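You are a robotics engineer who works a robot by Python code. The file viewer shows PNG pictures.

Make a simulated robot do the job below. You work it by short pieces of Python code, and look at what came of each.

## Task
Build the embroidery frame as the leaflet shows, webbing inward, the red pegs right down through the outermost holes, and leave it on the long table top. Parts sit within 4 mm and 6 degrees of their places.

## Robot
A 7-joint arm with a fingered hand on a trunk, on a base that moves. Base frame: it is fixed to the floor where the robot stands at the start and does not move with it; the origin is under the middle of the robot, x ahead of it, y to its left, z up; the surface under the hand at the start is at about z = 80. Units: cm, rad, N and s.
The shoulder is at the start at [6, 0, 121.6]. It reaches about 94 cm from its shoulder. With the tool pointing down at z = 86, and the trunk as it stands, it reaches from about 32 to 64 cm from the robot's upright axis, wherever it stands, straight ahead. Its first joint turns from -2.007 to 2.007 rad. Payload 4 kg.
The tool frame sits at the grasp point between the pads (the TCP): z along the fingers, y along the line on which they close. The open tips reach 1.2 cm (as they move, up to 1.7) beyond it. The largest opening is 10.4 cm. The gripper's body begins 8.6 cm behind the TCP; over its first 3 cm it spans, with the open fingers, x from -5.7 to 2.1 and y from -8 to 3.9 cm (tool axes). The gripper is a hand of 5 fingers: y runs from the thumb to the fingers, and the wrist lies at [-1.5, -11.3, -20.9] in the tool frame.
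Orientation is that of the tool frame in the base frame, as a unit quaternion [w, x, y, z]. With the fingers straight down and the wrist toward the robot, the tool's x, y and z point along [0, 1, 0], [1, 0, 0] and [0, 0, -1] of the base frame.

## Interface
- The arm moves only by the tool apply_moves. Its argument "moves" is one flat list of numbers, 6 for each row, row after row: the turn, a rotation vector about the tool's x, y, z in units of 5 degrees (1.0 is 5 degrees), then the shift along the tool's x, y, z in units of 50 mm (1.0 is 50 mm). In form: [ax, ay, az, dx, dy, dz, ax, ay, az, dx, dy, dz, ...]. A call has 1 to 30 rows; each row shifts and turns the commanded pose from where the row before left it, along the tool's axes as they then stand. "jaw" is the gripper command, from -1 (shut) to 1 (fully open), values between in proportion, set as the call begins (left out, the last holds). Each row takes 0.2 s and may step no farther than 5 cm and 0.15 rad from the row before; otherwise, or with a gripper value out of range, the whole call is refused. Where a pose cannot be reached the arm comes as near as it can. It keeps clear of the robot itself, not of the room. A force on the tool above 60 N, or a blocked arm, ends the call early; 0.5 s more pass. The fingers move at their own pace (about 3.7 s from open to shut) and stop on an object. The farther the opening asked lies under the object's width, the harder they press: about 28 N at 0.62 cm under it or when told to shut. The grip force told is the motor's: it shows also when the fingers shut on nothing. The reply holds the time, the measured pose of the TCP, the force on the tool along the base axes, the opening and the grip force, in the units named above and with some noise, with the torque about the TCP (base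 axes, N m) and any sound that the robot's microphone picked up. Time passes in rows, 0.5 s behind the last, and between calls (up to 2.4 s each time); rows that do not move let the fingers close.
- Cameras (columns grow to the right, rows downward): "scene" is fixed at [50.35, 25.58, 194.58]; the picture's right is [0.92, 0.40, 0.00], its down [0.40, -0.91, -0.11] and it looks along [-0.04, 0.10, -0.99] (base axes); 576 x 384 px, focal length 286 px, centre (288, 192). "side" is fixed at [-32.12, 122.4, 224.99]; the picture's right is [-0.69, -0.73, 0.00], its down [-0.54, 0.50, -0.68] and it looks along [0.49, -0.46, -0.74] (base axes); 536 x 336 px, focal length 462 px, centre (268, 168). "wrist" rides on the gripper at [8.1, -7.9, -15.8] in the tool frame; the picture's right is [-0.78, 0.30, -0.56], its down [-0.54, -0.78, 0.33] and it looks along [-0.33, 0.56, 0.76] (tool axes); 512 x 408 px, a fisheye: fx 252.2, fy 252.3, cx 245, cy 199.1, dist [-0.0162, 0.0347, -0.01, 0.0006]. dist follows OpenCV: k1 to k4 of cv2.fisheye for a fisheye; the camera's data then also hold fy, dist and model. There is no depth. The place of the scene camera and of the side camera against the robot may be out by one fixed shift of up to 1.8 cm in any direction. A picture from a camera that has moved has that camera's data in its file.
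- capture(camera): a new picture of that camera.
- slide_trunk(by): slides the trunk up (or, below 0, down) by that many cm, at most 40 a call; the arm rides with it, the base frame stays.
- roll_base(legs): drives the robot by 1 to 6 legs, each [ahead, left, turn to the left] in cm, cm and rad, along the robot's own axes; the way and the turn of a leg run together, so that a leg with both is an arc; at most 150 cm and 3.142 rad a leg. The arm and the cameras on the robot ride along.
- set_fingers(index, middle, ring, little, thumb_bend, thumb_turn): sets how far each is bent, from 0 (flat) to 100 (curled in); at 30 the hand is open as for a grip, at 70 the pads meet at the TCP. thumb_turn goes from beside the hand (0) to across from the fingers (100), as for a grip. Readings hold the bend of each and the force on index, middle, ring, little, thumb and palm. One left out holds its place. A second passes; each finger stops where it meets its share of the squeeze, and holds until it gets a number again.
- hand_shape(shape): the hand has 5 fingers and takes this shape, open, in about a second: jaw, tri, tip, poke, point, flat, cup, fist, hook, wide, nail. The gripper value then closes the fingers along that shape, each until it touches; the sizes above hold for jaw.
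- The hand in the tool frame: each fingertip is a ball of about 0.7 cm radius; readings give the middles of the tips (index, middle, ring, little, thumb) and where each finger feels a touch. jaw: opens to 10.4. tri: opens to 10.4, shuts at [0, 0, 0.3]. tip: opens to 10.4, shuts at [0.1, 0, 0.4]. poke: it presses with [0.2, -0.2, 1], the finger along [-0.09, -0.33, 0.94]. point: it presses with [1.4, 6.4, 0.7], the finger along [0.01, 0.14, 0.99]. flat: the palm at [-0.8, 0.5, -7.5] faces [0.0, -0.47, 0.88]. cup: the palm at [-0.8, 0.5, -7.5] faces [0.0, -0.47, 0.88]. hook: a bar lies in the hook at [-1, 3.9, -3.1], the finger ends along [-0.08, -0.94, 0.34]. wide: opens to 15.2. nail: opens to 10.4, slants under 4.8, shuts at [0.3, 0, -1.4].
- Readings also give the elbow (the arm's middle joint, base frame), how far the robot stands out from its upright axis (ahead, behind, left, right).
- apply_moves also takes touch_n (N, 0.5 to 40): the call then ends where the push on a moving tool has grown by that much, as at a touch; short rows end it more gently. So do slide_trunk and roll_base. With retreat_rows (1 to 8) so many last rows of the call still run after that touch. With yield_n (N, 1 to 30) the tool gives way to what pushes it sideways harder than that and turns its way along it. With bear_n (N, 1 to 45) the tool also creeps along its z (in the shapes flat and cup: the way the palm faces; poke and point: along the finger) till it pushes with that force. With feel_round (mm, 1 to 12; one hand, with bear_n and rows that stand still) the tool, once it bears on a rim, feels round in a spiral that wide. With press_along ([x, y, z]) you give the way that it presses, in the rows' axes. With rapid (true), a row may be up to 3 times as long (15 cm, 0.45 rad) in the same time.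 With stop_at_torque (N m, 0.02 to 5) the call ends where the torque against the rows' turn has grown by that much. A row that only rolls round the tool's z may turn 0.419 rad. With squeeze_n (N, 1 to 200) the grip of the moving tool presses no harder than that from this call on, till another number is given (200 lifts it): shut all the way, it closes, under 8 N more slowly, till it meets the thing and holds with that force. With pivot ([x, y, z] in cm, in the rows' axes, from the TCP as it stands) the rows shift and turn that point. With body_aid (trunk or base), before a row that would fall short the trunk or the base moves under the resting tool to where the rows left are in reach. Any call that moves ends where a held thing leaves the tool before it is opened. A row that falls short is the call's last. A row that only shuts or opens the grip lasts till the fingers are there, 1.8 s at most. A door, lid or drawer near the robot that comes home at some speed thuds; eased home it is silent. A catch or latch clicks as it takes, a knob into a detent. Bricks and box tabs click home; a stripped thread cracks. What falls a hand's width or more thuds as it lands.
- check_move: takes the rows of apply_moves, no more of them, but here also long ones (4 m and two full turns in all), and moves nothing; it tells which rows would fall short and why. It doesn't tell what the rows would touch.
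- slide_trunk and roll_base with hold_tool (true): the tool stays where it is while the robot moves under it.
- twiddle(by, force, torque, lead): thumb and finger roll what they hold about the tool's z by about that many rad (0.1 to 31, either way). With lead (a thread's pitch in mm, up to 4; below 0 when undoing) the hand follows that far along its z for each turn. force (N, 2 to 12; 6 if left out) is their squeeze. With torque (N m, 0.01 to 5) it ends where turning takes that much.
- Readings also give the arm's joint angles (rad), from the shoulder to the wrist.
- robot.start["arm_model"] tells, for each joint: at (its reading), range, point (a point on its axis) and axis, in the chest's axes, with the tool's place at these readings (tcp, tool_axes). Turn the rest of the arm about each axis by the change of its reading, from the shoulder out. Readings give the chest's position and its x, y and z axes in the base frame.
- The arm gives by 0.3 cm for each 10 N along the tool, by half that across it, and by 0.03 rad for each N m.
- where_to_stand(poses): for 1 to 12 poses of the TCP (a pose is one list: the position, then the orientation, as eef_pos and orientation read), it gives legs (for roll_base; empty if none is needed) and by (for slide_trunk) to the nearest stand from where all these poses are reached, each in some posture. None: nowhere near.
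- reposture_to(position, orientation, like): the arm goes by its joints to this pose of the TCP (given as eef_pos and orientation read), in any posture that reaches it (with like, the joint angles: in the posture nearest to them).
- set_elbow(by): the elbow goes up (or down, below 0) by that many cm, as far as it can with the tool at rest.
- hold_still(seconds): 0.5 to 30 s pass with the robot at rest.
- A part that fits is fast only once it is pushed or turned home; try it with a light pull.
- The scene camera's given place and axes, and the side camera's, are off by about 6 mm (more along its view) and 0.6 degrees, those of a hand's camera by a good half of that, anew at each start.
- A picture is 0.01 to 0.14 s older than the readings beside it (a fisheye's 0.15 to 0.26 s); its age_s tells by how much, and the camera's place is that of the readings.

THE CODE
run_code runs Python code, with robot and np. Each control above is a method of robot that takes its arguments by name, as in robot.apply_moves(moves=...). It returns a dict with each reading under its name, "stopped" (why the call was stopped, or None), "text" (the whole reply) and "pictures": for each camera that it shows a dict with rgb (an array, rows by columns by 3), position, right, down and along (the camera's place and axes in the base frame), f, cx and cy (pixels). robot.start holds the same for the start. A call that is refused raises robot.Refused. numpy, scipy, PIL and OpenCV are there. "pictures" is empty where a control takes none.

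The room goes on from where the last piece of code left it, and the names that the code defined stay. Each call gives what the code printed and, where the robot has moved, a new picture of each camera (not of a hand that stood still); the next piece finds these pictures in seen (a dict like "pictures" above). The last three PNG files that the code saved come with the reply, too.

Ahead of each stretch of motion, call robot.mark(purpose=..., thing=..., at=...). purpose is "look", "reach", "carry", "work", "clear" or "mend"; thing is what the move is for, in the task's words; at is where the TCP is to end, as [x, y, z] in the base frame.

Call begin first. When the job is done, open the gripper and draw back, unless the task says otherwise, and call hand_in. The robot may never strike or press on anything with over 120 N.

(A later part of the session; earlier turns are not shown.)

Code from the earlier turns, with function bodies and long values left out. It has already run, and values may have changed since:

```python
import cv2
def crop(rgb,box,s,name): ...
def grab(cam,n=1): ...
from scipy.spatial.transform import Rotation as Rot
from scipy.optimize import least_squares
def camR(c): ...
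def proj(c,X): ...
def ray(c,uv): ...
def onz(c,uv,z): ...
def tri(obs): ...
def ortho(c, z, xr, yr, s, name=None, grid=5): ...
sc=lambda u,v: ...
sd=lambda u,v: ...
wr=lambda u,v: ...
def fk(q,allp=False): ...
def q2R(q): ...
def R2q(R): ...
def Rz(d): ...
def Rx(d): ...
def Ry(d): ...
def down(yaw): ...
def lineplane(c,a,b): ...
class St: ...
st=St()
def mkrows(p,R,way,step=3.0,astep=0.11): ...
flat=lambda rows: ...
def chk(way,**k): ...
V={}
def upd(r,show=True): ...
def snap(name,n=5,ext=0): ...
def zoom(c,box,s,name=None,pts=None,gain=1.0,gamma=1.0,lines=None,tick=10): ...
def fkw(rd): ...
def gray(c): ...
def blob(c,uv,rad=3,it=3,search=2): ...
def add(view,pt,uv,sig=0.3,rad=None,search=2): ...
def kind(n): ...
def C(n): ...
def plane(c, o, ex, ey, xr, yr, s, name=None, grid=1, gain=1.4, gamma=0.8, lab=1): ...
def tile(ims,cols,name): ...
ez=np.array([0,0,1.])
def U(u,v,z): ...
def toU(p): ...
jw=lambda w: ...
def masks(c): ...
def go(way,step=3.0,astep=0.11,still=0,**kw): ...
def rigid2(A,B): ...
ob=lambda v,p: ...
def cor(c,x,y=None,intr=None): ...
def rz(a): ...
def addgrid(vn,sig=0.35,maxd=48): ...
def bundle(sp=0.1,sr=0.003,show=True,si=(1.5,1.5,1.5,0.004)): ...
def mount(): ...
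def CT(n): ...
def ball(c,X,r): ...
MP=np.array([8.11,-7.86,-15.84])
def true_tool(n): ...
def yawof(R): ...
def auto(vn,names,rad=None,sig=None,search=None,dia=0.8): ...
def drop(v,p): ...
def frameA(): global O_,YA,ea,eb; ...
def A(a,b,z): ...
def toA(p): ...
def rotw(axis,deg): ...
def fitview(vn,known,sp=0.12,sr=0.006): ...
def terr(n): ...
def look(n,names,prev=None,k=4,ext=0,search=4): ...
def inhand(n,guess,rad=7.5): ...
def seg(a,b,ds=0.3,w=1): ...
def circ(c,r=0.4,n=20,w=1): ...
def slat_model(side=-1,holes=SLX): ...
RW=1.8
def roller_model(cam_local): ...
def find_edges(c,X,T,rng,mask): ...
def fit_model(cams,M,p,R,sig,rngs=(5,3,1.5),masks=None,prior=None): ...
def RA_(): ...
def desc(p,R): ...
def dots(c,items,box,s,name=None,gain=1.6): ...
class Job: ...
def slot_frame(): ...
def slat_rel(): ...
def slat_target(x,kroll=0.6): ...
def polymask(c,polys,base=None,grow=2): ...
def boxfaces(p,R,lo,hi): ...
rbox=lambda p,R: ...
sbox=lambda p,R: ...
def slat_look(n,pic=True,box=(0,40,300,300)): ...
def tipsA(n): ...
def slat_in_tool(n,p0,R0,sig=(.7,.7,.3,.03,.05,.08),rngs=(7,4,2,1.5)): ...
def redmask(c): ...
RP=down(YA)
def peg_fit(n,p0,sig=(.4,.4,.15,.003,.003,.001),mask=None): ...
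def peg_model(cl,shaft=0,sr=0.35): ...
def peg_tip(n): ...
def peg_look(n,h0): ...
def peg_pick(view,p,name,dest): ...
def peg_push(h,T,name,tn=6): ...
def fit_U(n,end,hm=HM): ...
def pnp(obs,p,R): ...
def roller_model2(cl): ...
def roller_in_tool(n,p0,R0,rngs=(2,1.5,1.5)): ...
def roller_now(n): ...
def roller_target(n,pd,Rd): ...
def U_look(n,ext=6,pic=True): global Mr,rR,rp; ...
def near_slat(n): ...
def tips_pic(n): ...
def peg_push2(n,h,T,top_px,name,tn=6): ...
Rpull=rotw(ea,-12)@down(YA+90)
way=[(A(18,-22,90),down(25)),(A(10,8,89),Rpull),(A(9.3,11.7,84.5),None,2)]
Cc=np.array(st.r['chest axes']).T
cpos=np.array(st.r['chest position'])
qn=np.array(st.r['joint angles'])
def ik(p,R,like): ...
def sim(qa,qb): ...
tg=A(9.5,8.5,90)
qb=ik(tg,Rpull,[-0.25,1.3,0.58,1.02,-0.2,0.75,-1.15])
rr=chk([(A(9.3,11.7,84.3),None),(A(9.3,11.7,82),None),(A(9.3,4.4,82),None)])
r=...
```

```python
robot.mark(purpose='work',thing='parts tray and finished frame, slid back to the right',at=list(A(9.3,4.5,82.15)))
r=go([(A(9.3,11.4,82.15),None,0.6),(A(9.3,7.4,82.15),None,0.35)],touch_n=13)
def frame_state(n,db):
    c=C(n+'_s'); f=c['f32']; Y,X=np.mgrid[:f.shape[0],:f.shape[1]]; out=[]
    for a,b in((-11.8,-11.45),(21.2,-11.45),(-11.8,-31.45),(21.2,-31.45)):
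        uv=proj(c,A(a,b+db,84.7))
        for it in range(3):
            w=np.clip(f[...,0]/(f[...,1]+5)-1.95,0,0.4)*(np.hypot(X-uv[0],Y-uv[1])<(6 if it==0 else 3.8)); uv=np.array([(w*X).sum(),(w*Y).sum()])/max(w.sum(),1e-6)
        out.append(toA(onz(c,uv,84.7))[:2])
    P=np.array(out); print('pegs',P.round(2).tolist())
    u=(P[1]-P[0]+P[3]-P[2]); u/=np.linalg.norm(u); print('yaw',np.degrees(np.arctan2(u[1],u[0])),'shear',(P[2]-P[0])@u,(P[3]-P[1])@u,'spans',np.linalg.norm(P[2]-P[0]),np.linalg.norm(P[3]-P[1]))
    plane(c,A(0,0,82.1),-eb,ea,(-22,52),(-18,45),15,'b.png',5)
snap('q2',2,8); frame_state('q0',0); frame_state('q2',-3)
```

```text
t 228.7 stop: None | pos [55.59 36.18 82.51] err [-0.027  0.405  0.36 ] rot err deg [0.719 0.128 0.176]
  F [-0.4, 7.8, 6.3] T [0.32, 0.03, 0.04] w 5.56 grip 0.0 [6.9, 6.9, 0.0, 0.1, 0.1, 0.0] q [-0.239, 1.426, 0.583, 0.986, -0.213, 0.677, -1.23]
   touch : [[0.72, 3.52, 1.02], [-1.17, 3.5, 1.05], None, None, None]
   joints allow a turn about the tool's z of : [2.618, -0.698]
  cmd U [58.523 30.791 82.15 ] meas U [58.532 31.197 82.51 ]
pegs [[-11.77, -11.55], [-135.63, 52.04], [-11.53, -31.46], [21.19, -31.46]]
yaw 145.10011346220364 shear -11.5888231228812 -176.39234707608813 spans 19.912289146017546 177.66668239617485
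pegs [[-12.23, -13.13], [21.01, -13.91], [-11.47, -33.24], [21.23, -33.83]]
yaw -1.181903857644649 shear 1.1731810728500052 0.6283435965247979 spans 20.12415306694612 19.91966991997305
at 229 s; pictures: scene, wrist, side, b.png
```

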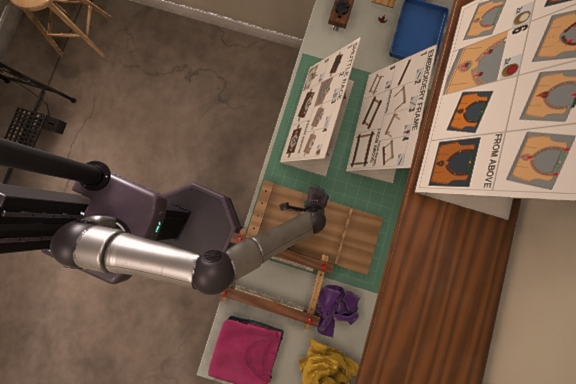

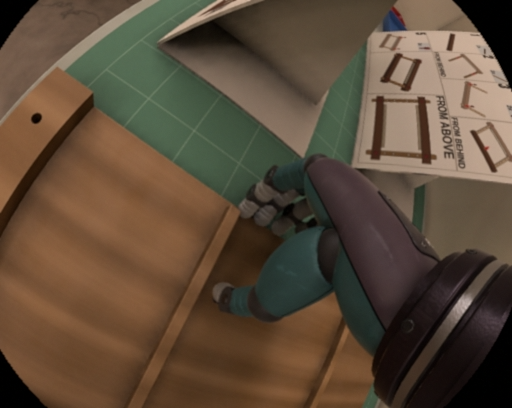

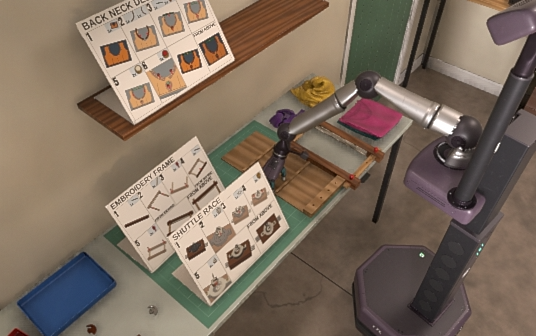

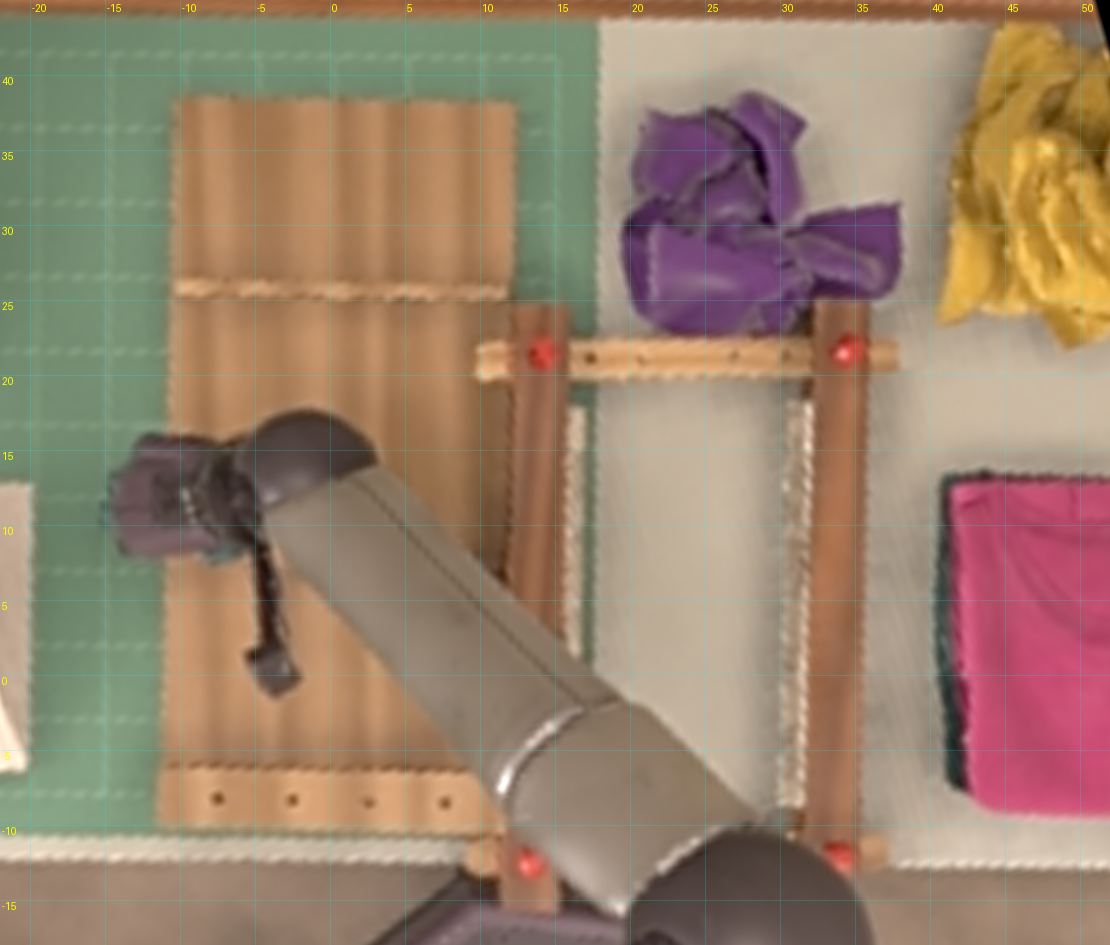

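```python
def armmask(c,rd):
    a,B,pts=fk(rd['joint angles'],True); Cc=np.array(rd['chest axes']).T; o=np.array(rd['chest position']); W=lambda x:o+Cc@x
    m=np.zeros(c['rgb'].shape[:2],np.uint8)
    for p,q,r_ in [(pts[1],pts[3],6.5),(pts[3],pts[5],5.2),(pts[5],a+B@[-1.5,1,-4],6),(a+B@[-1.5,1,-4],a+B@[-1.5,0,-1],5.5),(a+B@[-1.5,-7,-14],a+B@MP,3)]:
        for s in np.linspace(0,1,25):
            X=W(p+s*(q-p)); uv=proj(c,X); cv2.circle(m,(int(uv[0]),int(uv[1])),int(r_*c['f']/((X-c['position'])@c['along']))+1,1,-1)
    return m
def frame_fit(n,P,pic=True):
    cs=[C(n+'_s')]; ms=[armmask(c,V[n]['rd'])|cv2.dilate(((c['f32'][...,0]>2.2*c['f32'][...,1])|(c['f32'][...,2]>c['f32'][...,1]+10)).astype(np.uint8),np.ones((3,3),np.uint8)) for c in cs]
    MR_=np.vstack([seg((-15,-RW,0),(15,-RW,0),0.4)]+[seg((s*20,-RW,0),(s*20,RW,0)) for s in(1,-1)]+[seg((s*18,y,0),(s*20,y,0),0.4) for s in(1,-1) for y in(-RW,)])
    MS_=np.vstack([seg((x0,y,0),(x1,y,0),0.4) for y in(1.2,-1.2) for x0,x1 in((-7.3,7.3),(12.3,13.2),(-13.2,-12.5))])
    items=[]; ang={}; pos={}
    for nm,i,j,M,z,off in(('r1',1,0,MR_,83.5,180),('r2',2,3,MR_,83.5,0),('sn',2,0,MS_,82.2,90),('sf',3,1,MS_,82.2,90)):
        d=P[j]-P[i]; m=(P[i]+P[j])/2; p,R,inf=fit_model(cs,M,A(*m,z),RA_()@Rz(np.degrees(np.arctan2(d[1],d[0]))),[.5 if nm[0]=='r' else .01,.5,.001,1e-4,1e-4,.03],rngs=(3,3,3,1),masks=ms)
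        ang[nm]=round((Rot.from_matrix(RA_().T@R).as_euler('ZYX',degrees=True)[0]-off+180)%360-180,2); pos[nm]=toA(p)[:2]; items.append((M,p,R)); print(nm,pos[nm],ang[nm],inf['n'],inf['sd'][5])
    y=np.radians((ang['r1']+ang['r2'])/2); print('shear by slats',[round(20*np.radians(ang[k])-20*y,2) for k in('sn','sf')],'by roller ends',(pos['r2']-pos['r1'])@[np.cos(y),np.sin(y)])
    if pic: dots(cs[0],items,(205,215,345,350),7,'a.png')
frame_fit('q0',np.array([[-11.77,-11.45],[21.23,-11.45],[-11.8,-31.45],[21.2,-31.45]]))
frame_fit('q2',np.array([[-12.0,-13.2],[21.0,-13.9],[-11.8,-33.2],[21.2,-33.85]]))
```

```text
r1 [  4.801 -11.679] -0.67 67 0.23
r2 [  4.822 -31.538] 0.09 45 0.19
sn [-11.821 -21.45 ] 0.39 80 0.26
sf [ 21.276 -21.45 ] -0.07 23 0.47
shear by slats [np.float64(0.24), np.float64(0.08)] by roller ends 0.12195633717286916
r1 [  4.544 -13.606] -1.86 56 0.18
r2 [  4.9   -33.405] -1.03 81 0.15
sn [-12.048 -23.201] 0.5 4 0.42
sf [ 21.138 -23.875] 0.63 80 0.26
shear by slats [np.float64(0.68), np.float64(0.72)] by roller ends 0.8556461784433652
at 229 s; pictures: a.png
```

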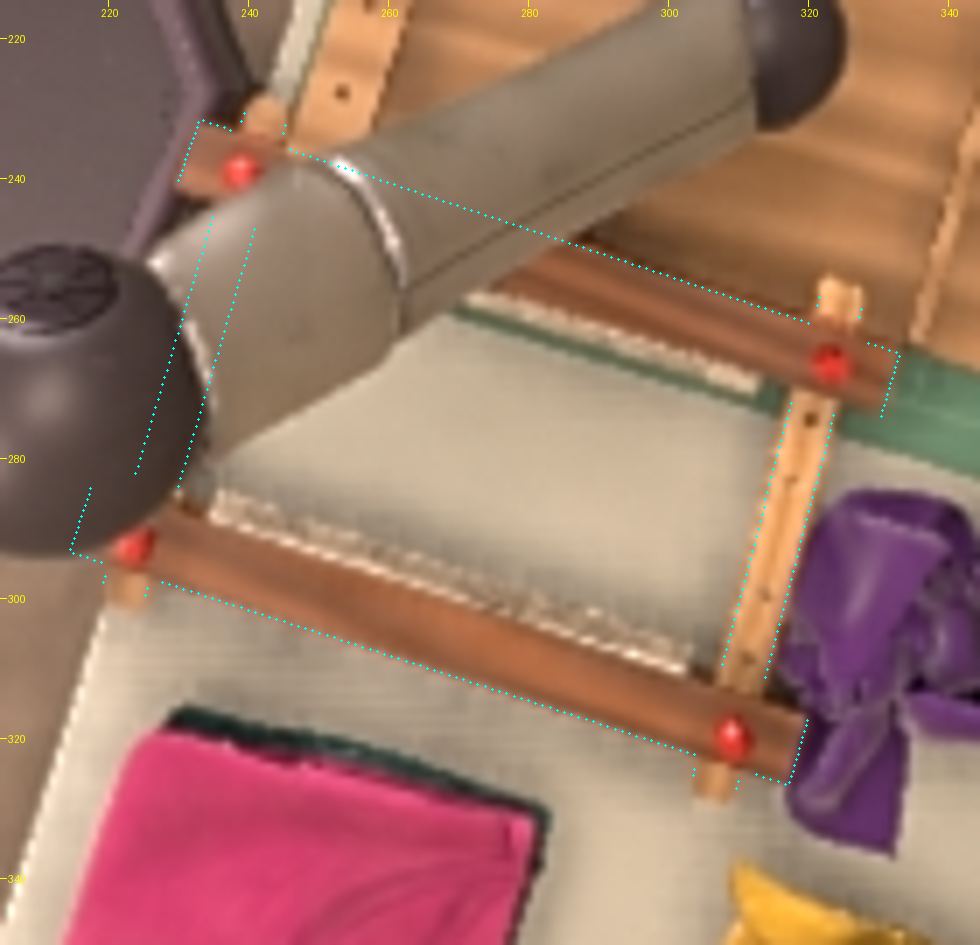

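```python
robot.mark(purpose='work',thing='parts tray and finished frame, slid back to the right',at=list(A(2.8,4.8,82.0)))
r=go([(A(9.0,9.0,82.5),None,0.8),(A(3.6,9.2,82.5),None,2.7),(A(2.6,9.0,82.0),None,0.6),(A(2.75,6.0,82.0),None,0.35)],touch_n=13,still=2)
snap('q3',2,8); frame_state('q3',-3.7)
frame_fit('q3',np.array([[-11.9,-15.0],[21.1,-15.3],[-11.8,-35.0],[21.2,-35.3]]))
```

```text
t 234.3 stop: None | pos [49.27 33.76 82.17] err [-0.024  0.194  0.17 ] rot err deg [0.249 0.339 0.263]
  F [-1.8, 4.5, 0.5] T [0.09, 0.01, 0.03] w 5.5 grip 0.0 [2.4, 2.2, 0.1, 0.0, 0.1, 0.0] q [-0.188, 1.312, 0.557, 1.316, -0.23, 0.475, -1.176]
   mean force : [-1.51, 4.91, 0.15]
   touch : [[0.68, 2.91, 0.76], [-1.08, 2.9, 0.68], None, None, None]
   joints allow a turn about the tool's z of : [2.269, -1.571]
  cmd U [52.032 29.142 82.   ] meas U [52.025 29.337 82.17 ]
pegs [[-135.63, 52.04], [21.36, -15.58], [-11.48, -35.85], [21.24, -35.56]]
yaw -19.538001502265356 shear 146.4002478876677 6.566124380102795 spans 152.11637898861477 19.98423832099347
r1 [  4.92  -15.259] 0.02 46 0.42
r2 [  4.79  -35.609] 0.45 86 0.14
sn [-11.768 -25.   ] 0.5 1 1.46
sf [ 21.32  -25.299] -0.69 79 0.27
shear by slats [np.float64(0.09), np.float64(-0.32)] by roller ends -0.2133893807484398
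at 234 s; pictures: scene, wrist, side, b.png, a.png
```

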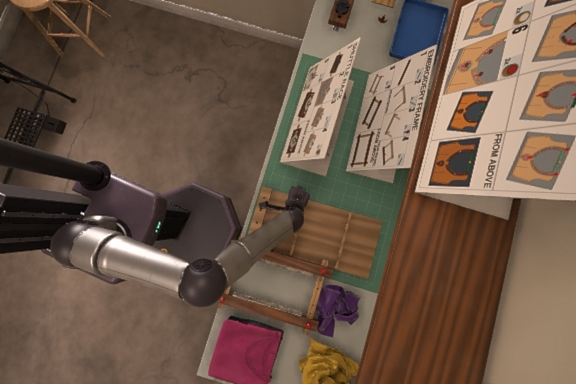

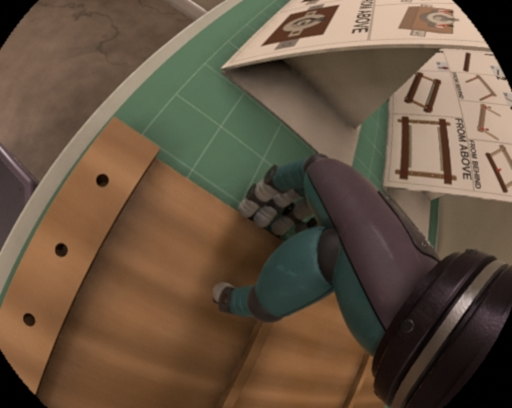

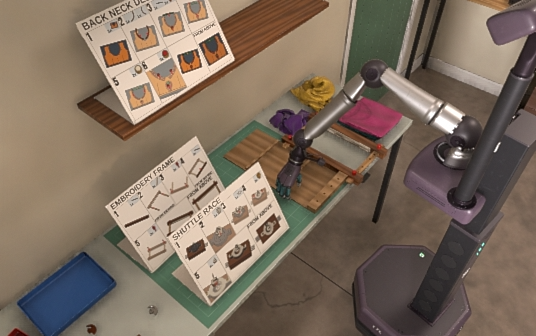

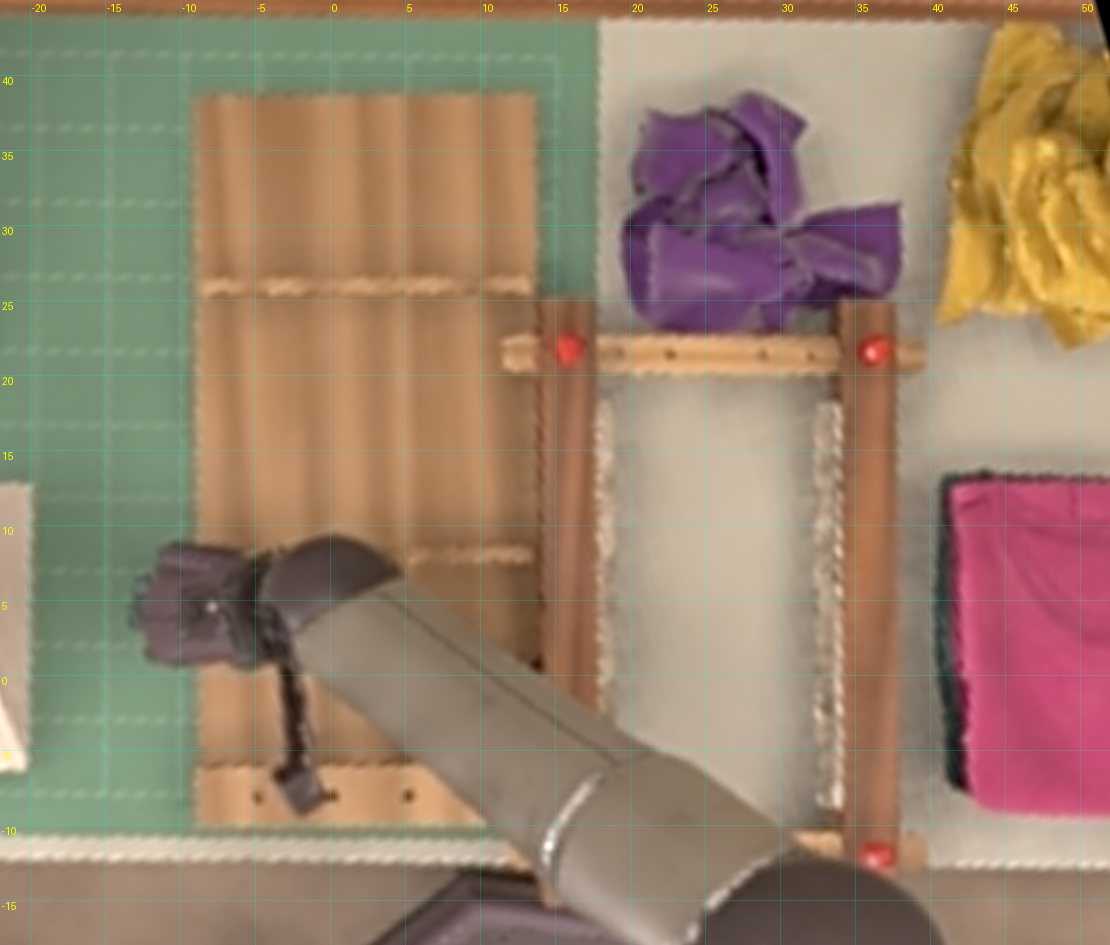

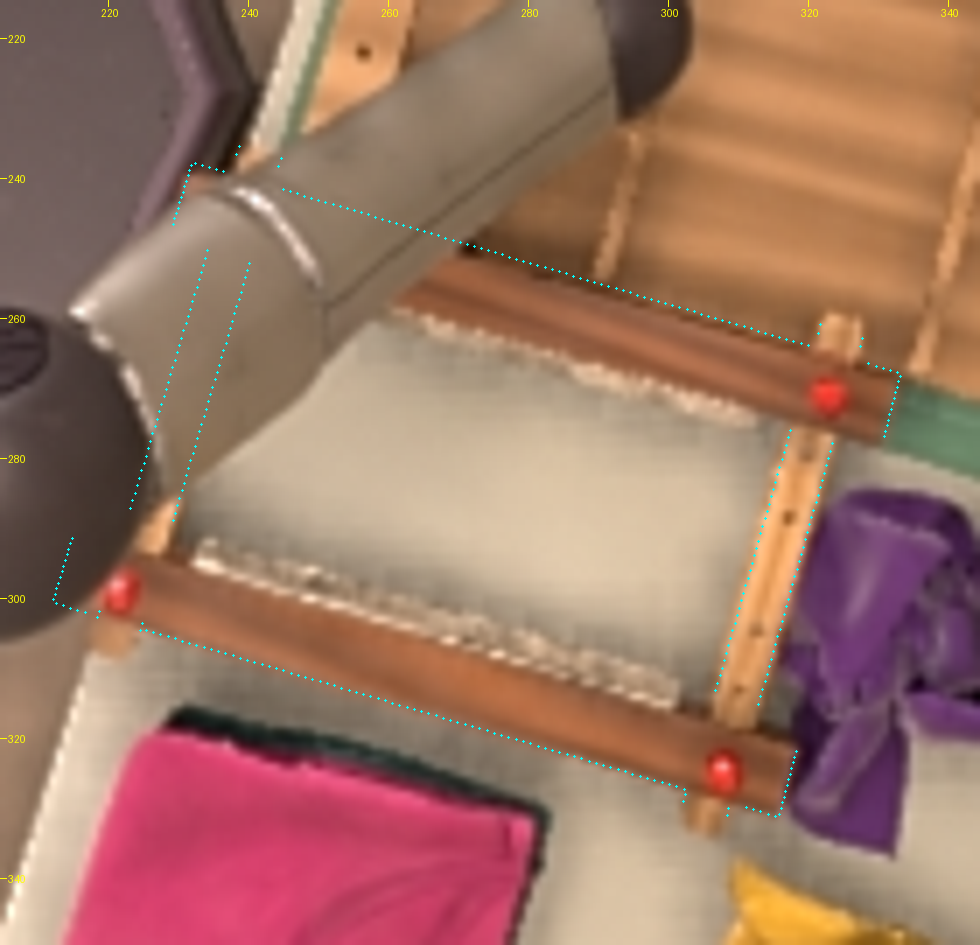

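```python
robot.mark(purpose='work',thing='parts tray and finished frame, slid back and squared',at=list(A(9.3,5.0,82.0)))
r=go([(A(3.1,7.2,82.45),None,0.8),(A(8.5,7.4,82.45),None,2.7),(A(9.35,7.1,82.0),None,0.6),(A(9.3,5.05,82.0),None,0.3)],touch_n=13,still=3)
snap('q4',2,8); frame_state('q4',-5)
frame_fit('q4',np.array([[-11.8,-16.5],[21.2,-16.5],[-11.8,-36.5],[21.2,-36.5]]))
```

```text
t 239.7 stop: None | pos [55.89 33.52 82.07] err [-0.021  0.077  0.07 ] rot err deg [0.143 0.206 0.161]
  F [0.2, 5.8, 0.3] T [0.11, 0.0, 0.04] w 5.66 grip 0.0 [2.8, 2.4, 0.0, 0.1, 0.0, 0.1] q [-0.188, 1.417, 0.583, 1.033, -0.227, 0.665, -1.253]
   mean force : [-0.39, 5.31, 1.02]
   touch : [[0.6, 3.03, 0.57], [-1.14, 2.98, 0.59], None, None, None]
   joints allow a turn about the tool's z of : [2.618, -0.698]
  cmd U [58.613 28.443 82.   ] meas U [58.599 28.521 82.07 ]
pegs [[-12.03, -16.56], [21.39, -16.74], [-11.52, -36.91], [21.22, -36.52]]
yaw 0.1828017266708626 shear 0.44681601016464834 -0.23340350253910905 spans 20.35369888043434 19.78396821808819
r1 [  4.779 -16.792] -0.32 54 0.19
r2 [  4.887 -36.596] 0.26 88 0.14
sn [-11.943 -26.5  ] -0.15 4 0.46
sf [ 21.261 -26.5  ] -0.24 79 0.28
shear by slats [np.float64(-0.04), np.float64(-0.07)] by roller ends 0.11848269490254462
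at 240 s; pictures: scene, wrist, side, b.png, a.png
```

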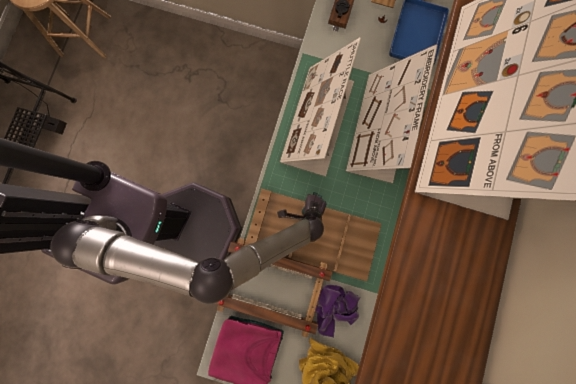

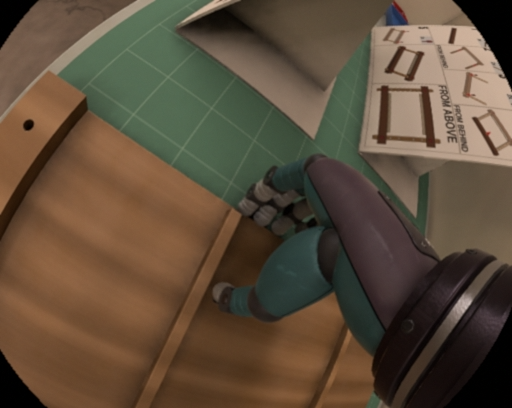

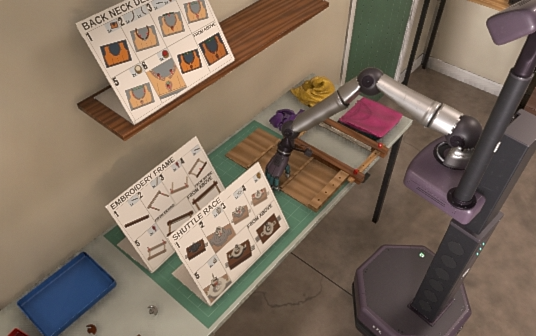

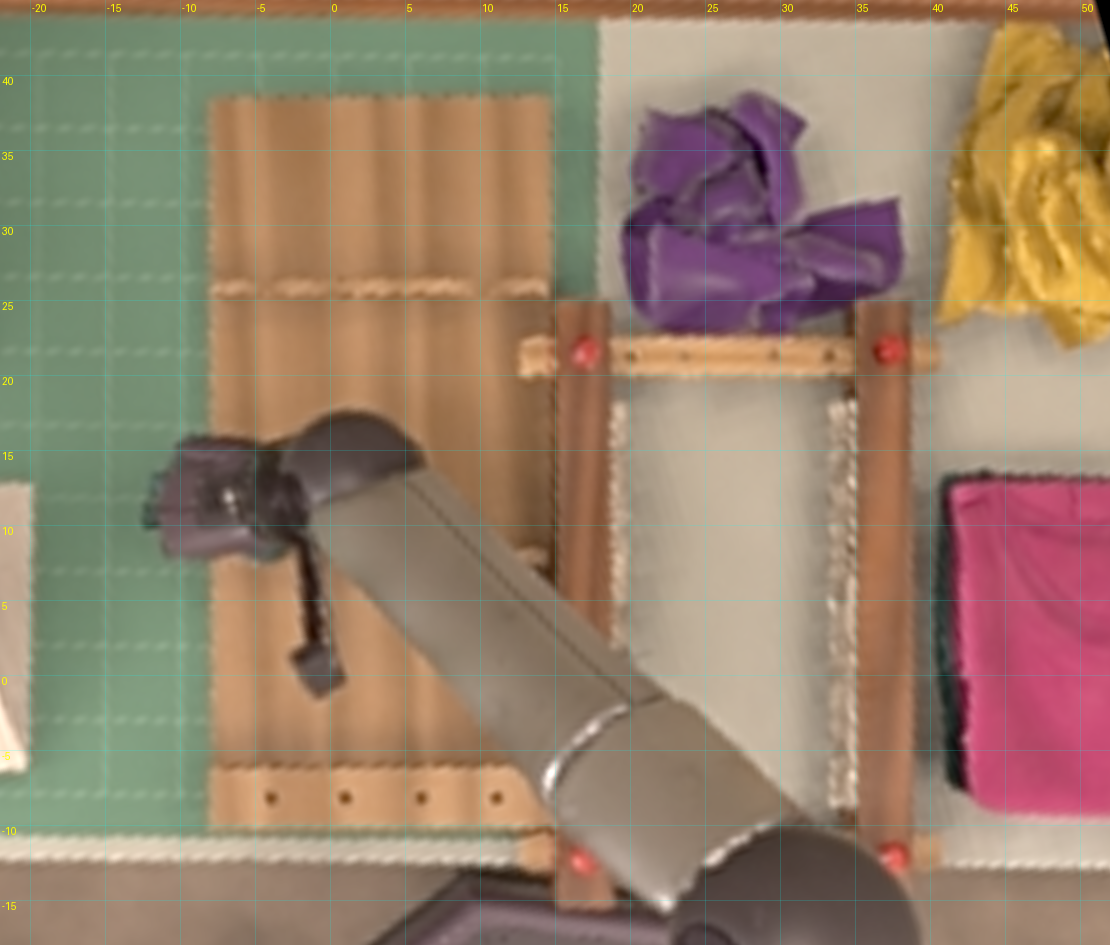

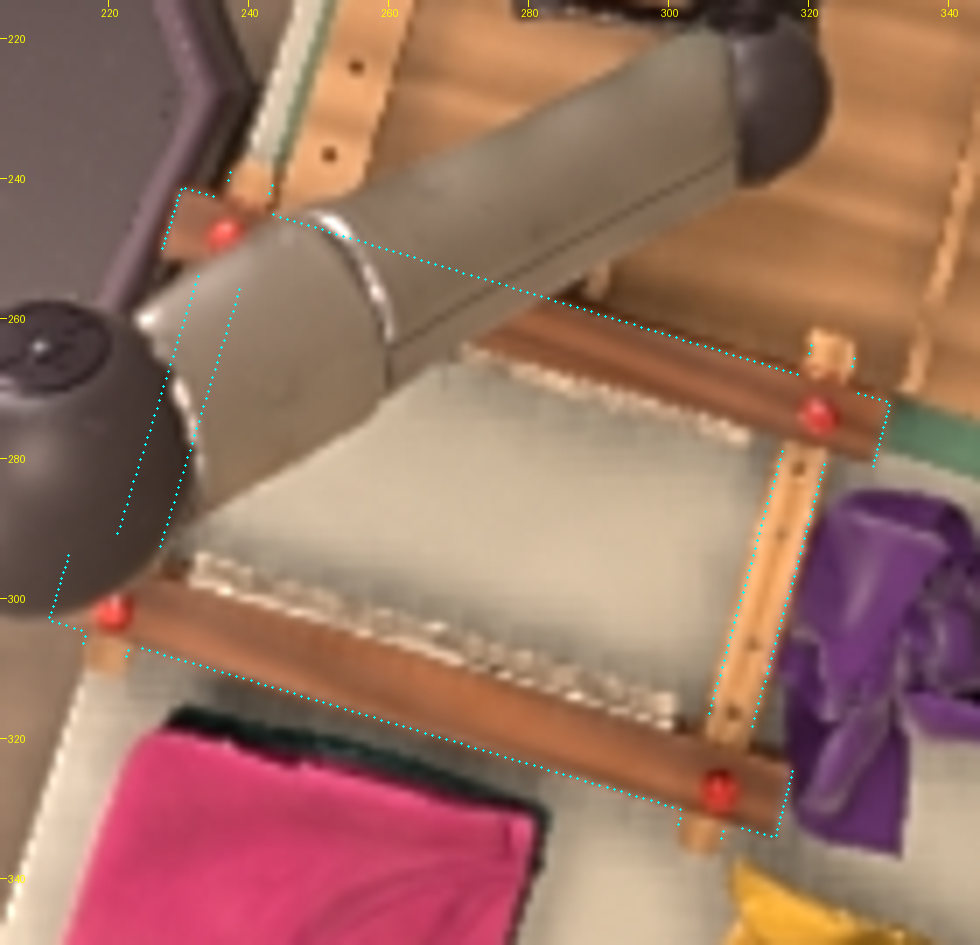

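```python
way=[(A(9.3,6.4,82.6),None,0.8),(A(8.5,5,88),None,2.8),(A(4,-14,97),down(50),3.5),(A(-1,-36,99),RP,3.5)]
rr=chk(way)
if 'every row' in rr['text']:
    robot.mark(purpose='clear',thing='finished embroidery frame',at=list(A(-1,-36,99)))
    r=go(way,still=4,jaw=1)
    snap('z0',8,10); frame_state('z0',-5)
    frame_fit('z0',np.array([[-11.8,-16.6],[21.2,-16.5],[-11.8,-36.6],[21.2,-36.5]]),pic=False)
    zoom(V['z0'],(0,0,512,408),2,'a.png',gain=1.4,tick=50)
```

```text
19 every row is in reach
fingertips at the last pose, as now bent (base frame): [[54.3, -7.6, 98.6], [54.5, -9.3, 98.6], [54.7, -11.0, 99.0], [55.2, -12.5, 100.2], [47.3, -9.1, 98.7]]
t 244.9 stop: None | pos [50.94 -8.91 99.15] err [ 0.106 -0.337  0.15 ] rot err deg [ 0.248 -0.066 -0.063]
  F [0.2, -0.2, 0.6] T [-0.02, -0.04, -0.02] w 10.08 grip 0.2 [0.0, 0.0, 0.1, 0.0, 0.0, 0.1] q [0.833, 0.668, 0.586, 2.07, 0.173, -0.075, -0.754]
   mean force : [0.11, -0.12, -0.02]
   joints allow a turn about the tool's z of : [6.283, -3.491]
  cmd U [ 49.893 -12.971  99.   ] meas U [ 49.97  -13.316  99.15 ]
pegs [[-11.75, -16.82], [21.39, -16.74], [-11.57, -36.75], [21.21, -36.52]]
yaw 0.27417413907129295 shear 0.08550653890562591 -0.2751973951875843 spans 19.923878367160306 19.776461231737393
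r1 [  4.758 -16.897] -0.07 104 0.16
r2 [  4.961 -36.594] 0.25 72 0.17
sn [-11.803 -26.6  ] 0.27 76 0.3
sf [ 21.275 -26.5  ] -0.33 78 0.28
shear by slats [np.float64(0.06), np.float64(-0.15)] by roller ends 0.17235013775780314
at 245 s; pictures: scene, wrist, side, b.png, a.png
```

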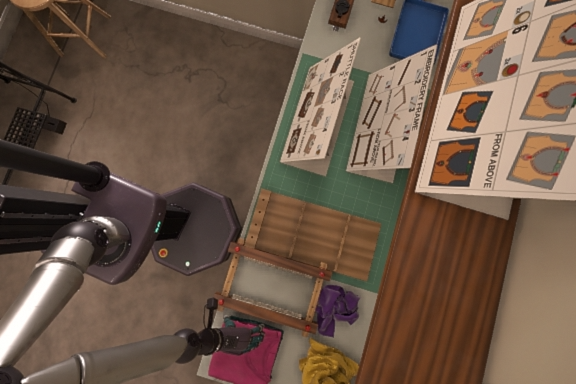

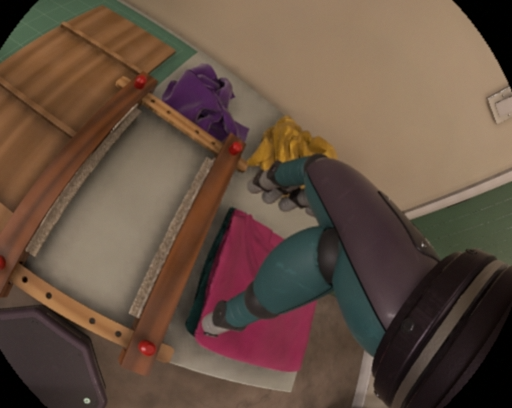

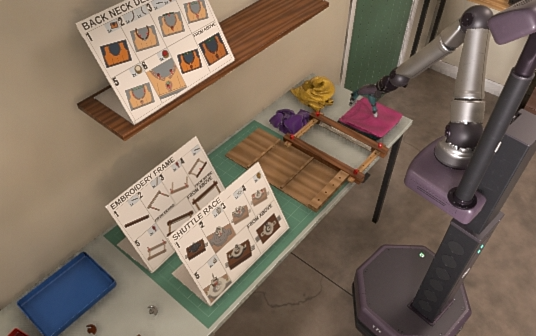

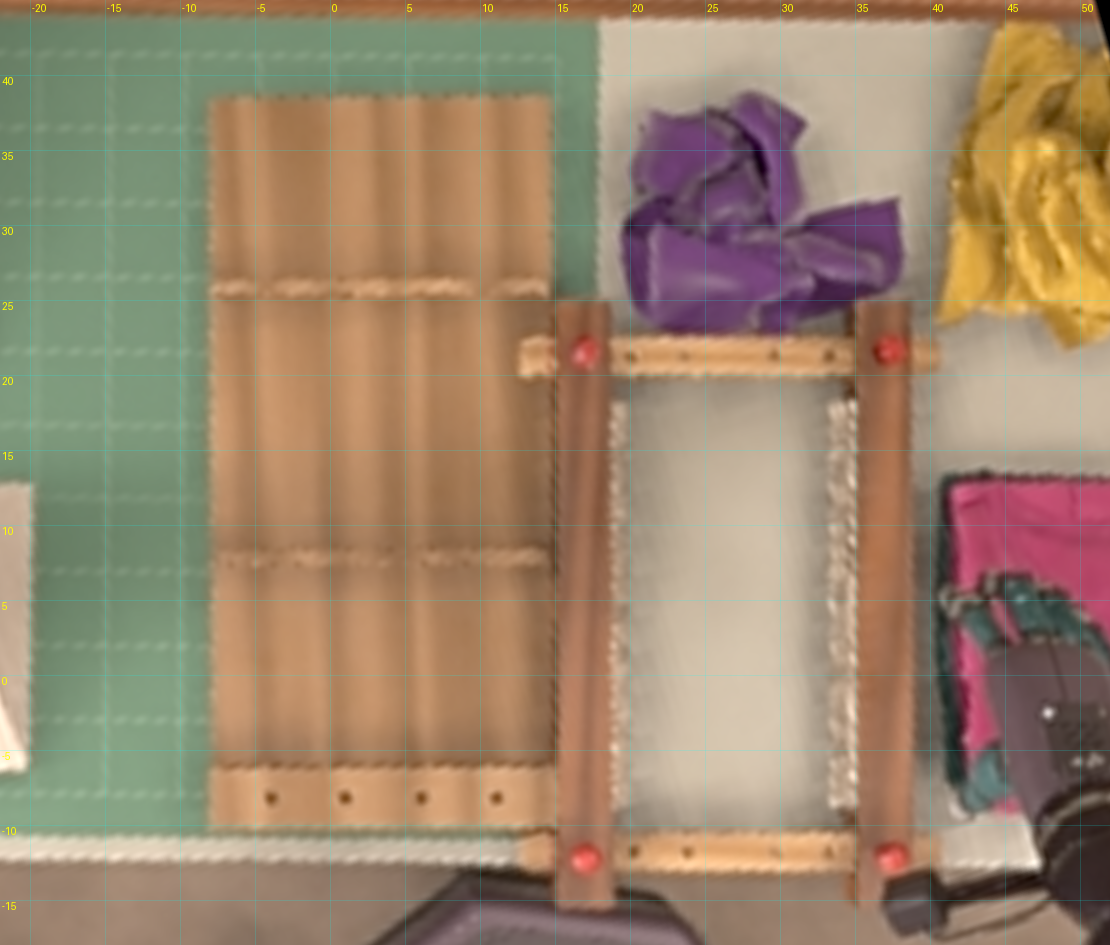

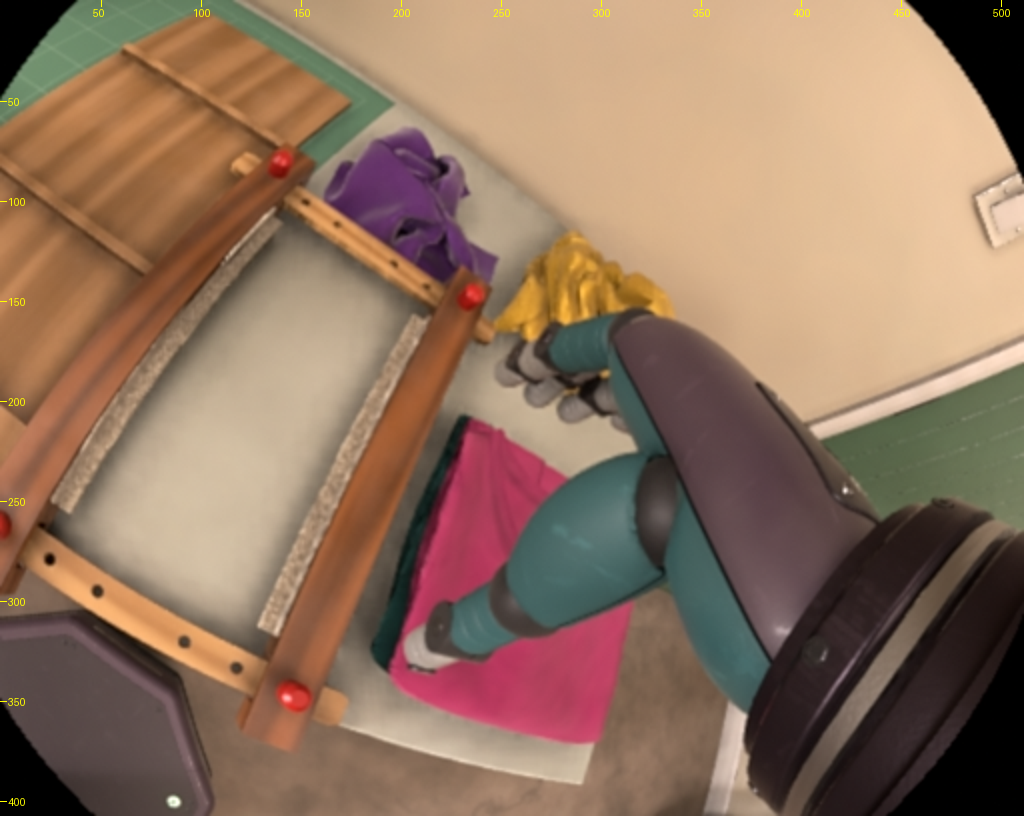

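```python
c=C('z0')
N=np.array([toA(onz(c,blob(V['z0'],u,5,search=1),82.2))[:2] for u in[(24.5,279),(48.5,295.5),(92,320.5),(118,333.5)]])
F=np.array([toA(onz(c,blob(V['z0'],u,3,search=1),82.2))[:2] for u in[(152,100.5),(168.5,112),(197,131.5),(213.5,143)]])
print(N,F,sep='\n'); u=F.mean(0)-N.mean(0); print('slat spacing',np.linalg.norm(u)); u/=np.linalg.norm(u)
for S in(N,F):
    v=np.polyfit([3.5,7,13,16.5],S,1)[0]; print('racking over 20 cm',20*v@u/np.linalg.norm(v))
ims=[]
def seatfit(cam,X):
    M=peg_model(cam['position']-X); uv=proj(cam,X-ez).astype(int); k=16 if cam.get('model') else 8
    M=np.vstack([circ((0,0,0),0.53,16),circ((0,0,-2.0),0.9,24)])
    return dots(cam,[(M,X,np.eye(3))],(uv[0]-k,uv[1]-k,uv[0]+k,uv[1]+k),160//k,gain=1.5)
for S,cams in((F,[c]),(N,[C('z0_d')]),(F,[C('z0_d')])):
    L=np.polyfit([3.5,7,13,16.5],S,1)
    for k in(0,20):
        ab=L[0]*k+L[1]
        if cams[0] is not c: ab=np.array([-11.8 if S is N else 21.25,(-16.7 if S is N else -16.55)-k])
        ims.append(seatfit(cams[0],A(*ab,85.5)))
tile(ims,3,'a.png')
print(masks(C('s0')),masks(C('z0_s')),sep='\n')
tile([plane(C(n),A(0,0,80.9),-eb,ea,(-25,60),(-18,45),7,None,10) for n in('s0','z0_s')],2,'b.png')
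zoom(V['z0_d'],(275,100,400,195),9,'c.png',gain=1.4)
```

```text
[[-11.873 -20.166]
 [-11.855 -23.683]
 [-11.859 -29.704]
 [-11.852 -33.264]]
[[ 21.389 -19.879]
 [ 21.332 -23.382]
 [ 21.371 -29.481]
 [ 21.368 -33.003]]
slat spacing 33.22609457518085
racking over 20 cm -0.1372710460883741
racking over 20 cm -0.16487952020380758
{'u': np.float64(79.32131105398457), 'v': np.float64(-4.933089974293059), 'area': np.float64(194.5), 'umin': np.float64(69.2), 'ang': np.float64(31.27305238887543)}
{'u': np.float64(80.19178916191314), 'v': np.float64(-3.4245666959192627), 'area': np.float64(182.32), 'umin': np.float64(73.7), 'ang': np.float64(76.28431406535347)}
at 245 s; pictures: a.png, b.png, c.png
```

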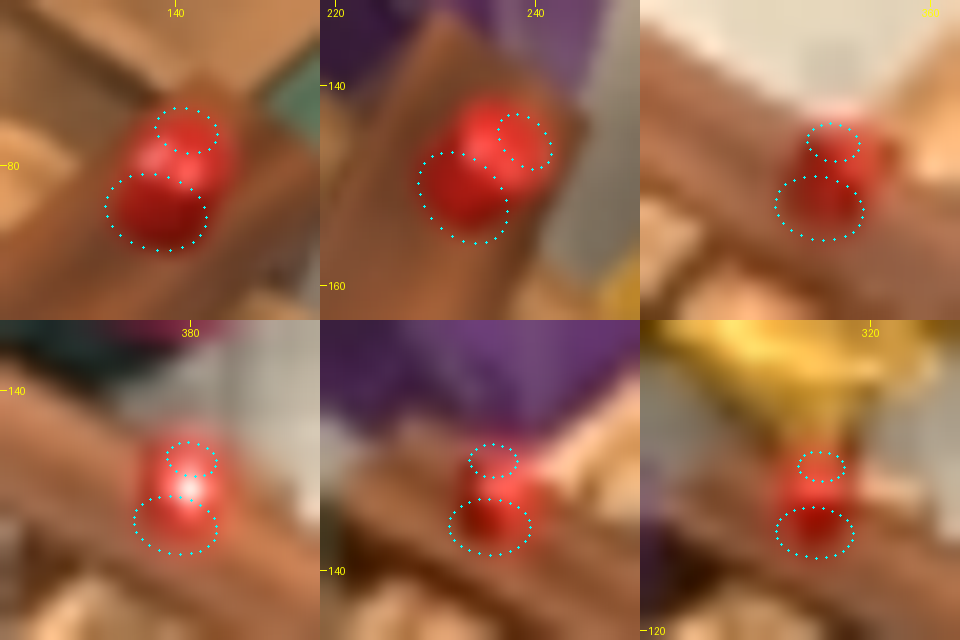

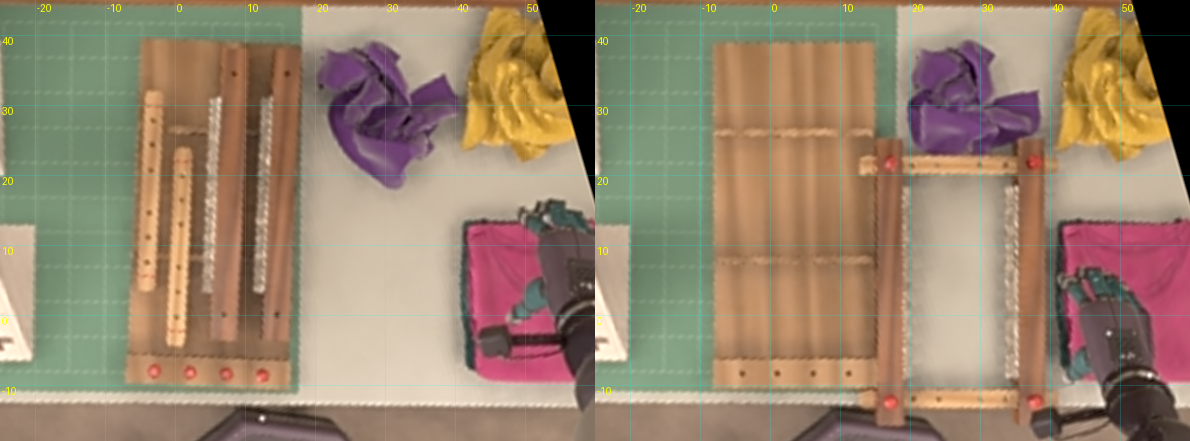

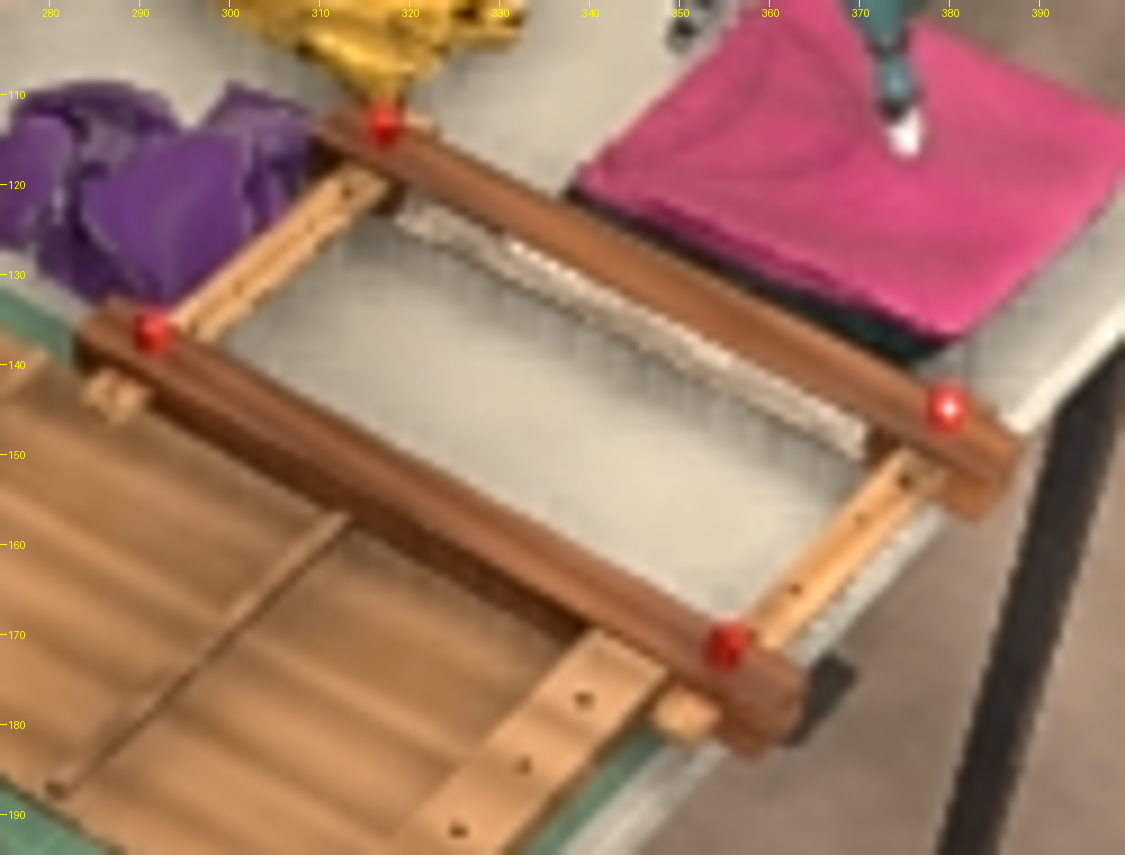

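Request:
hand_in()

```text
Handed in.
```

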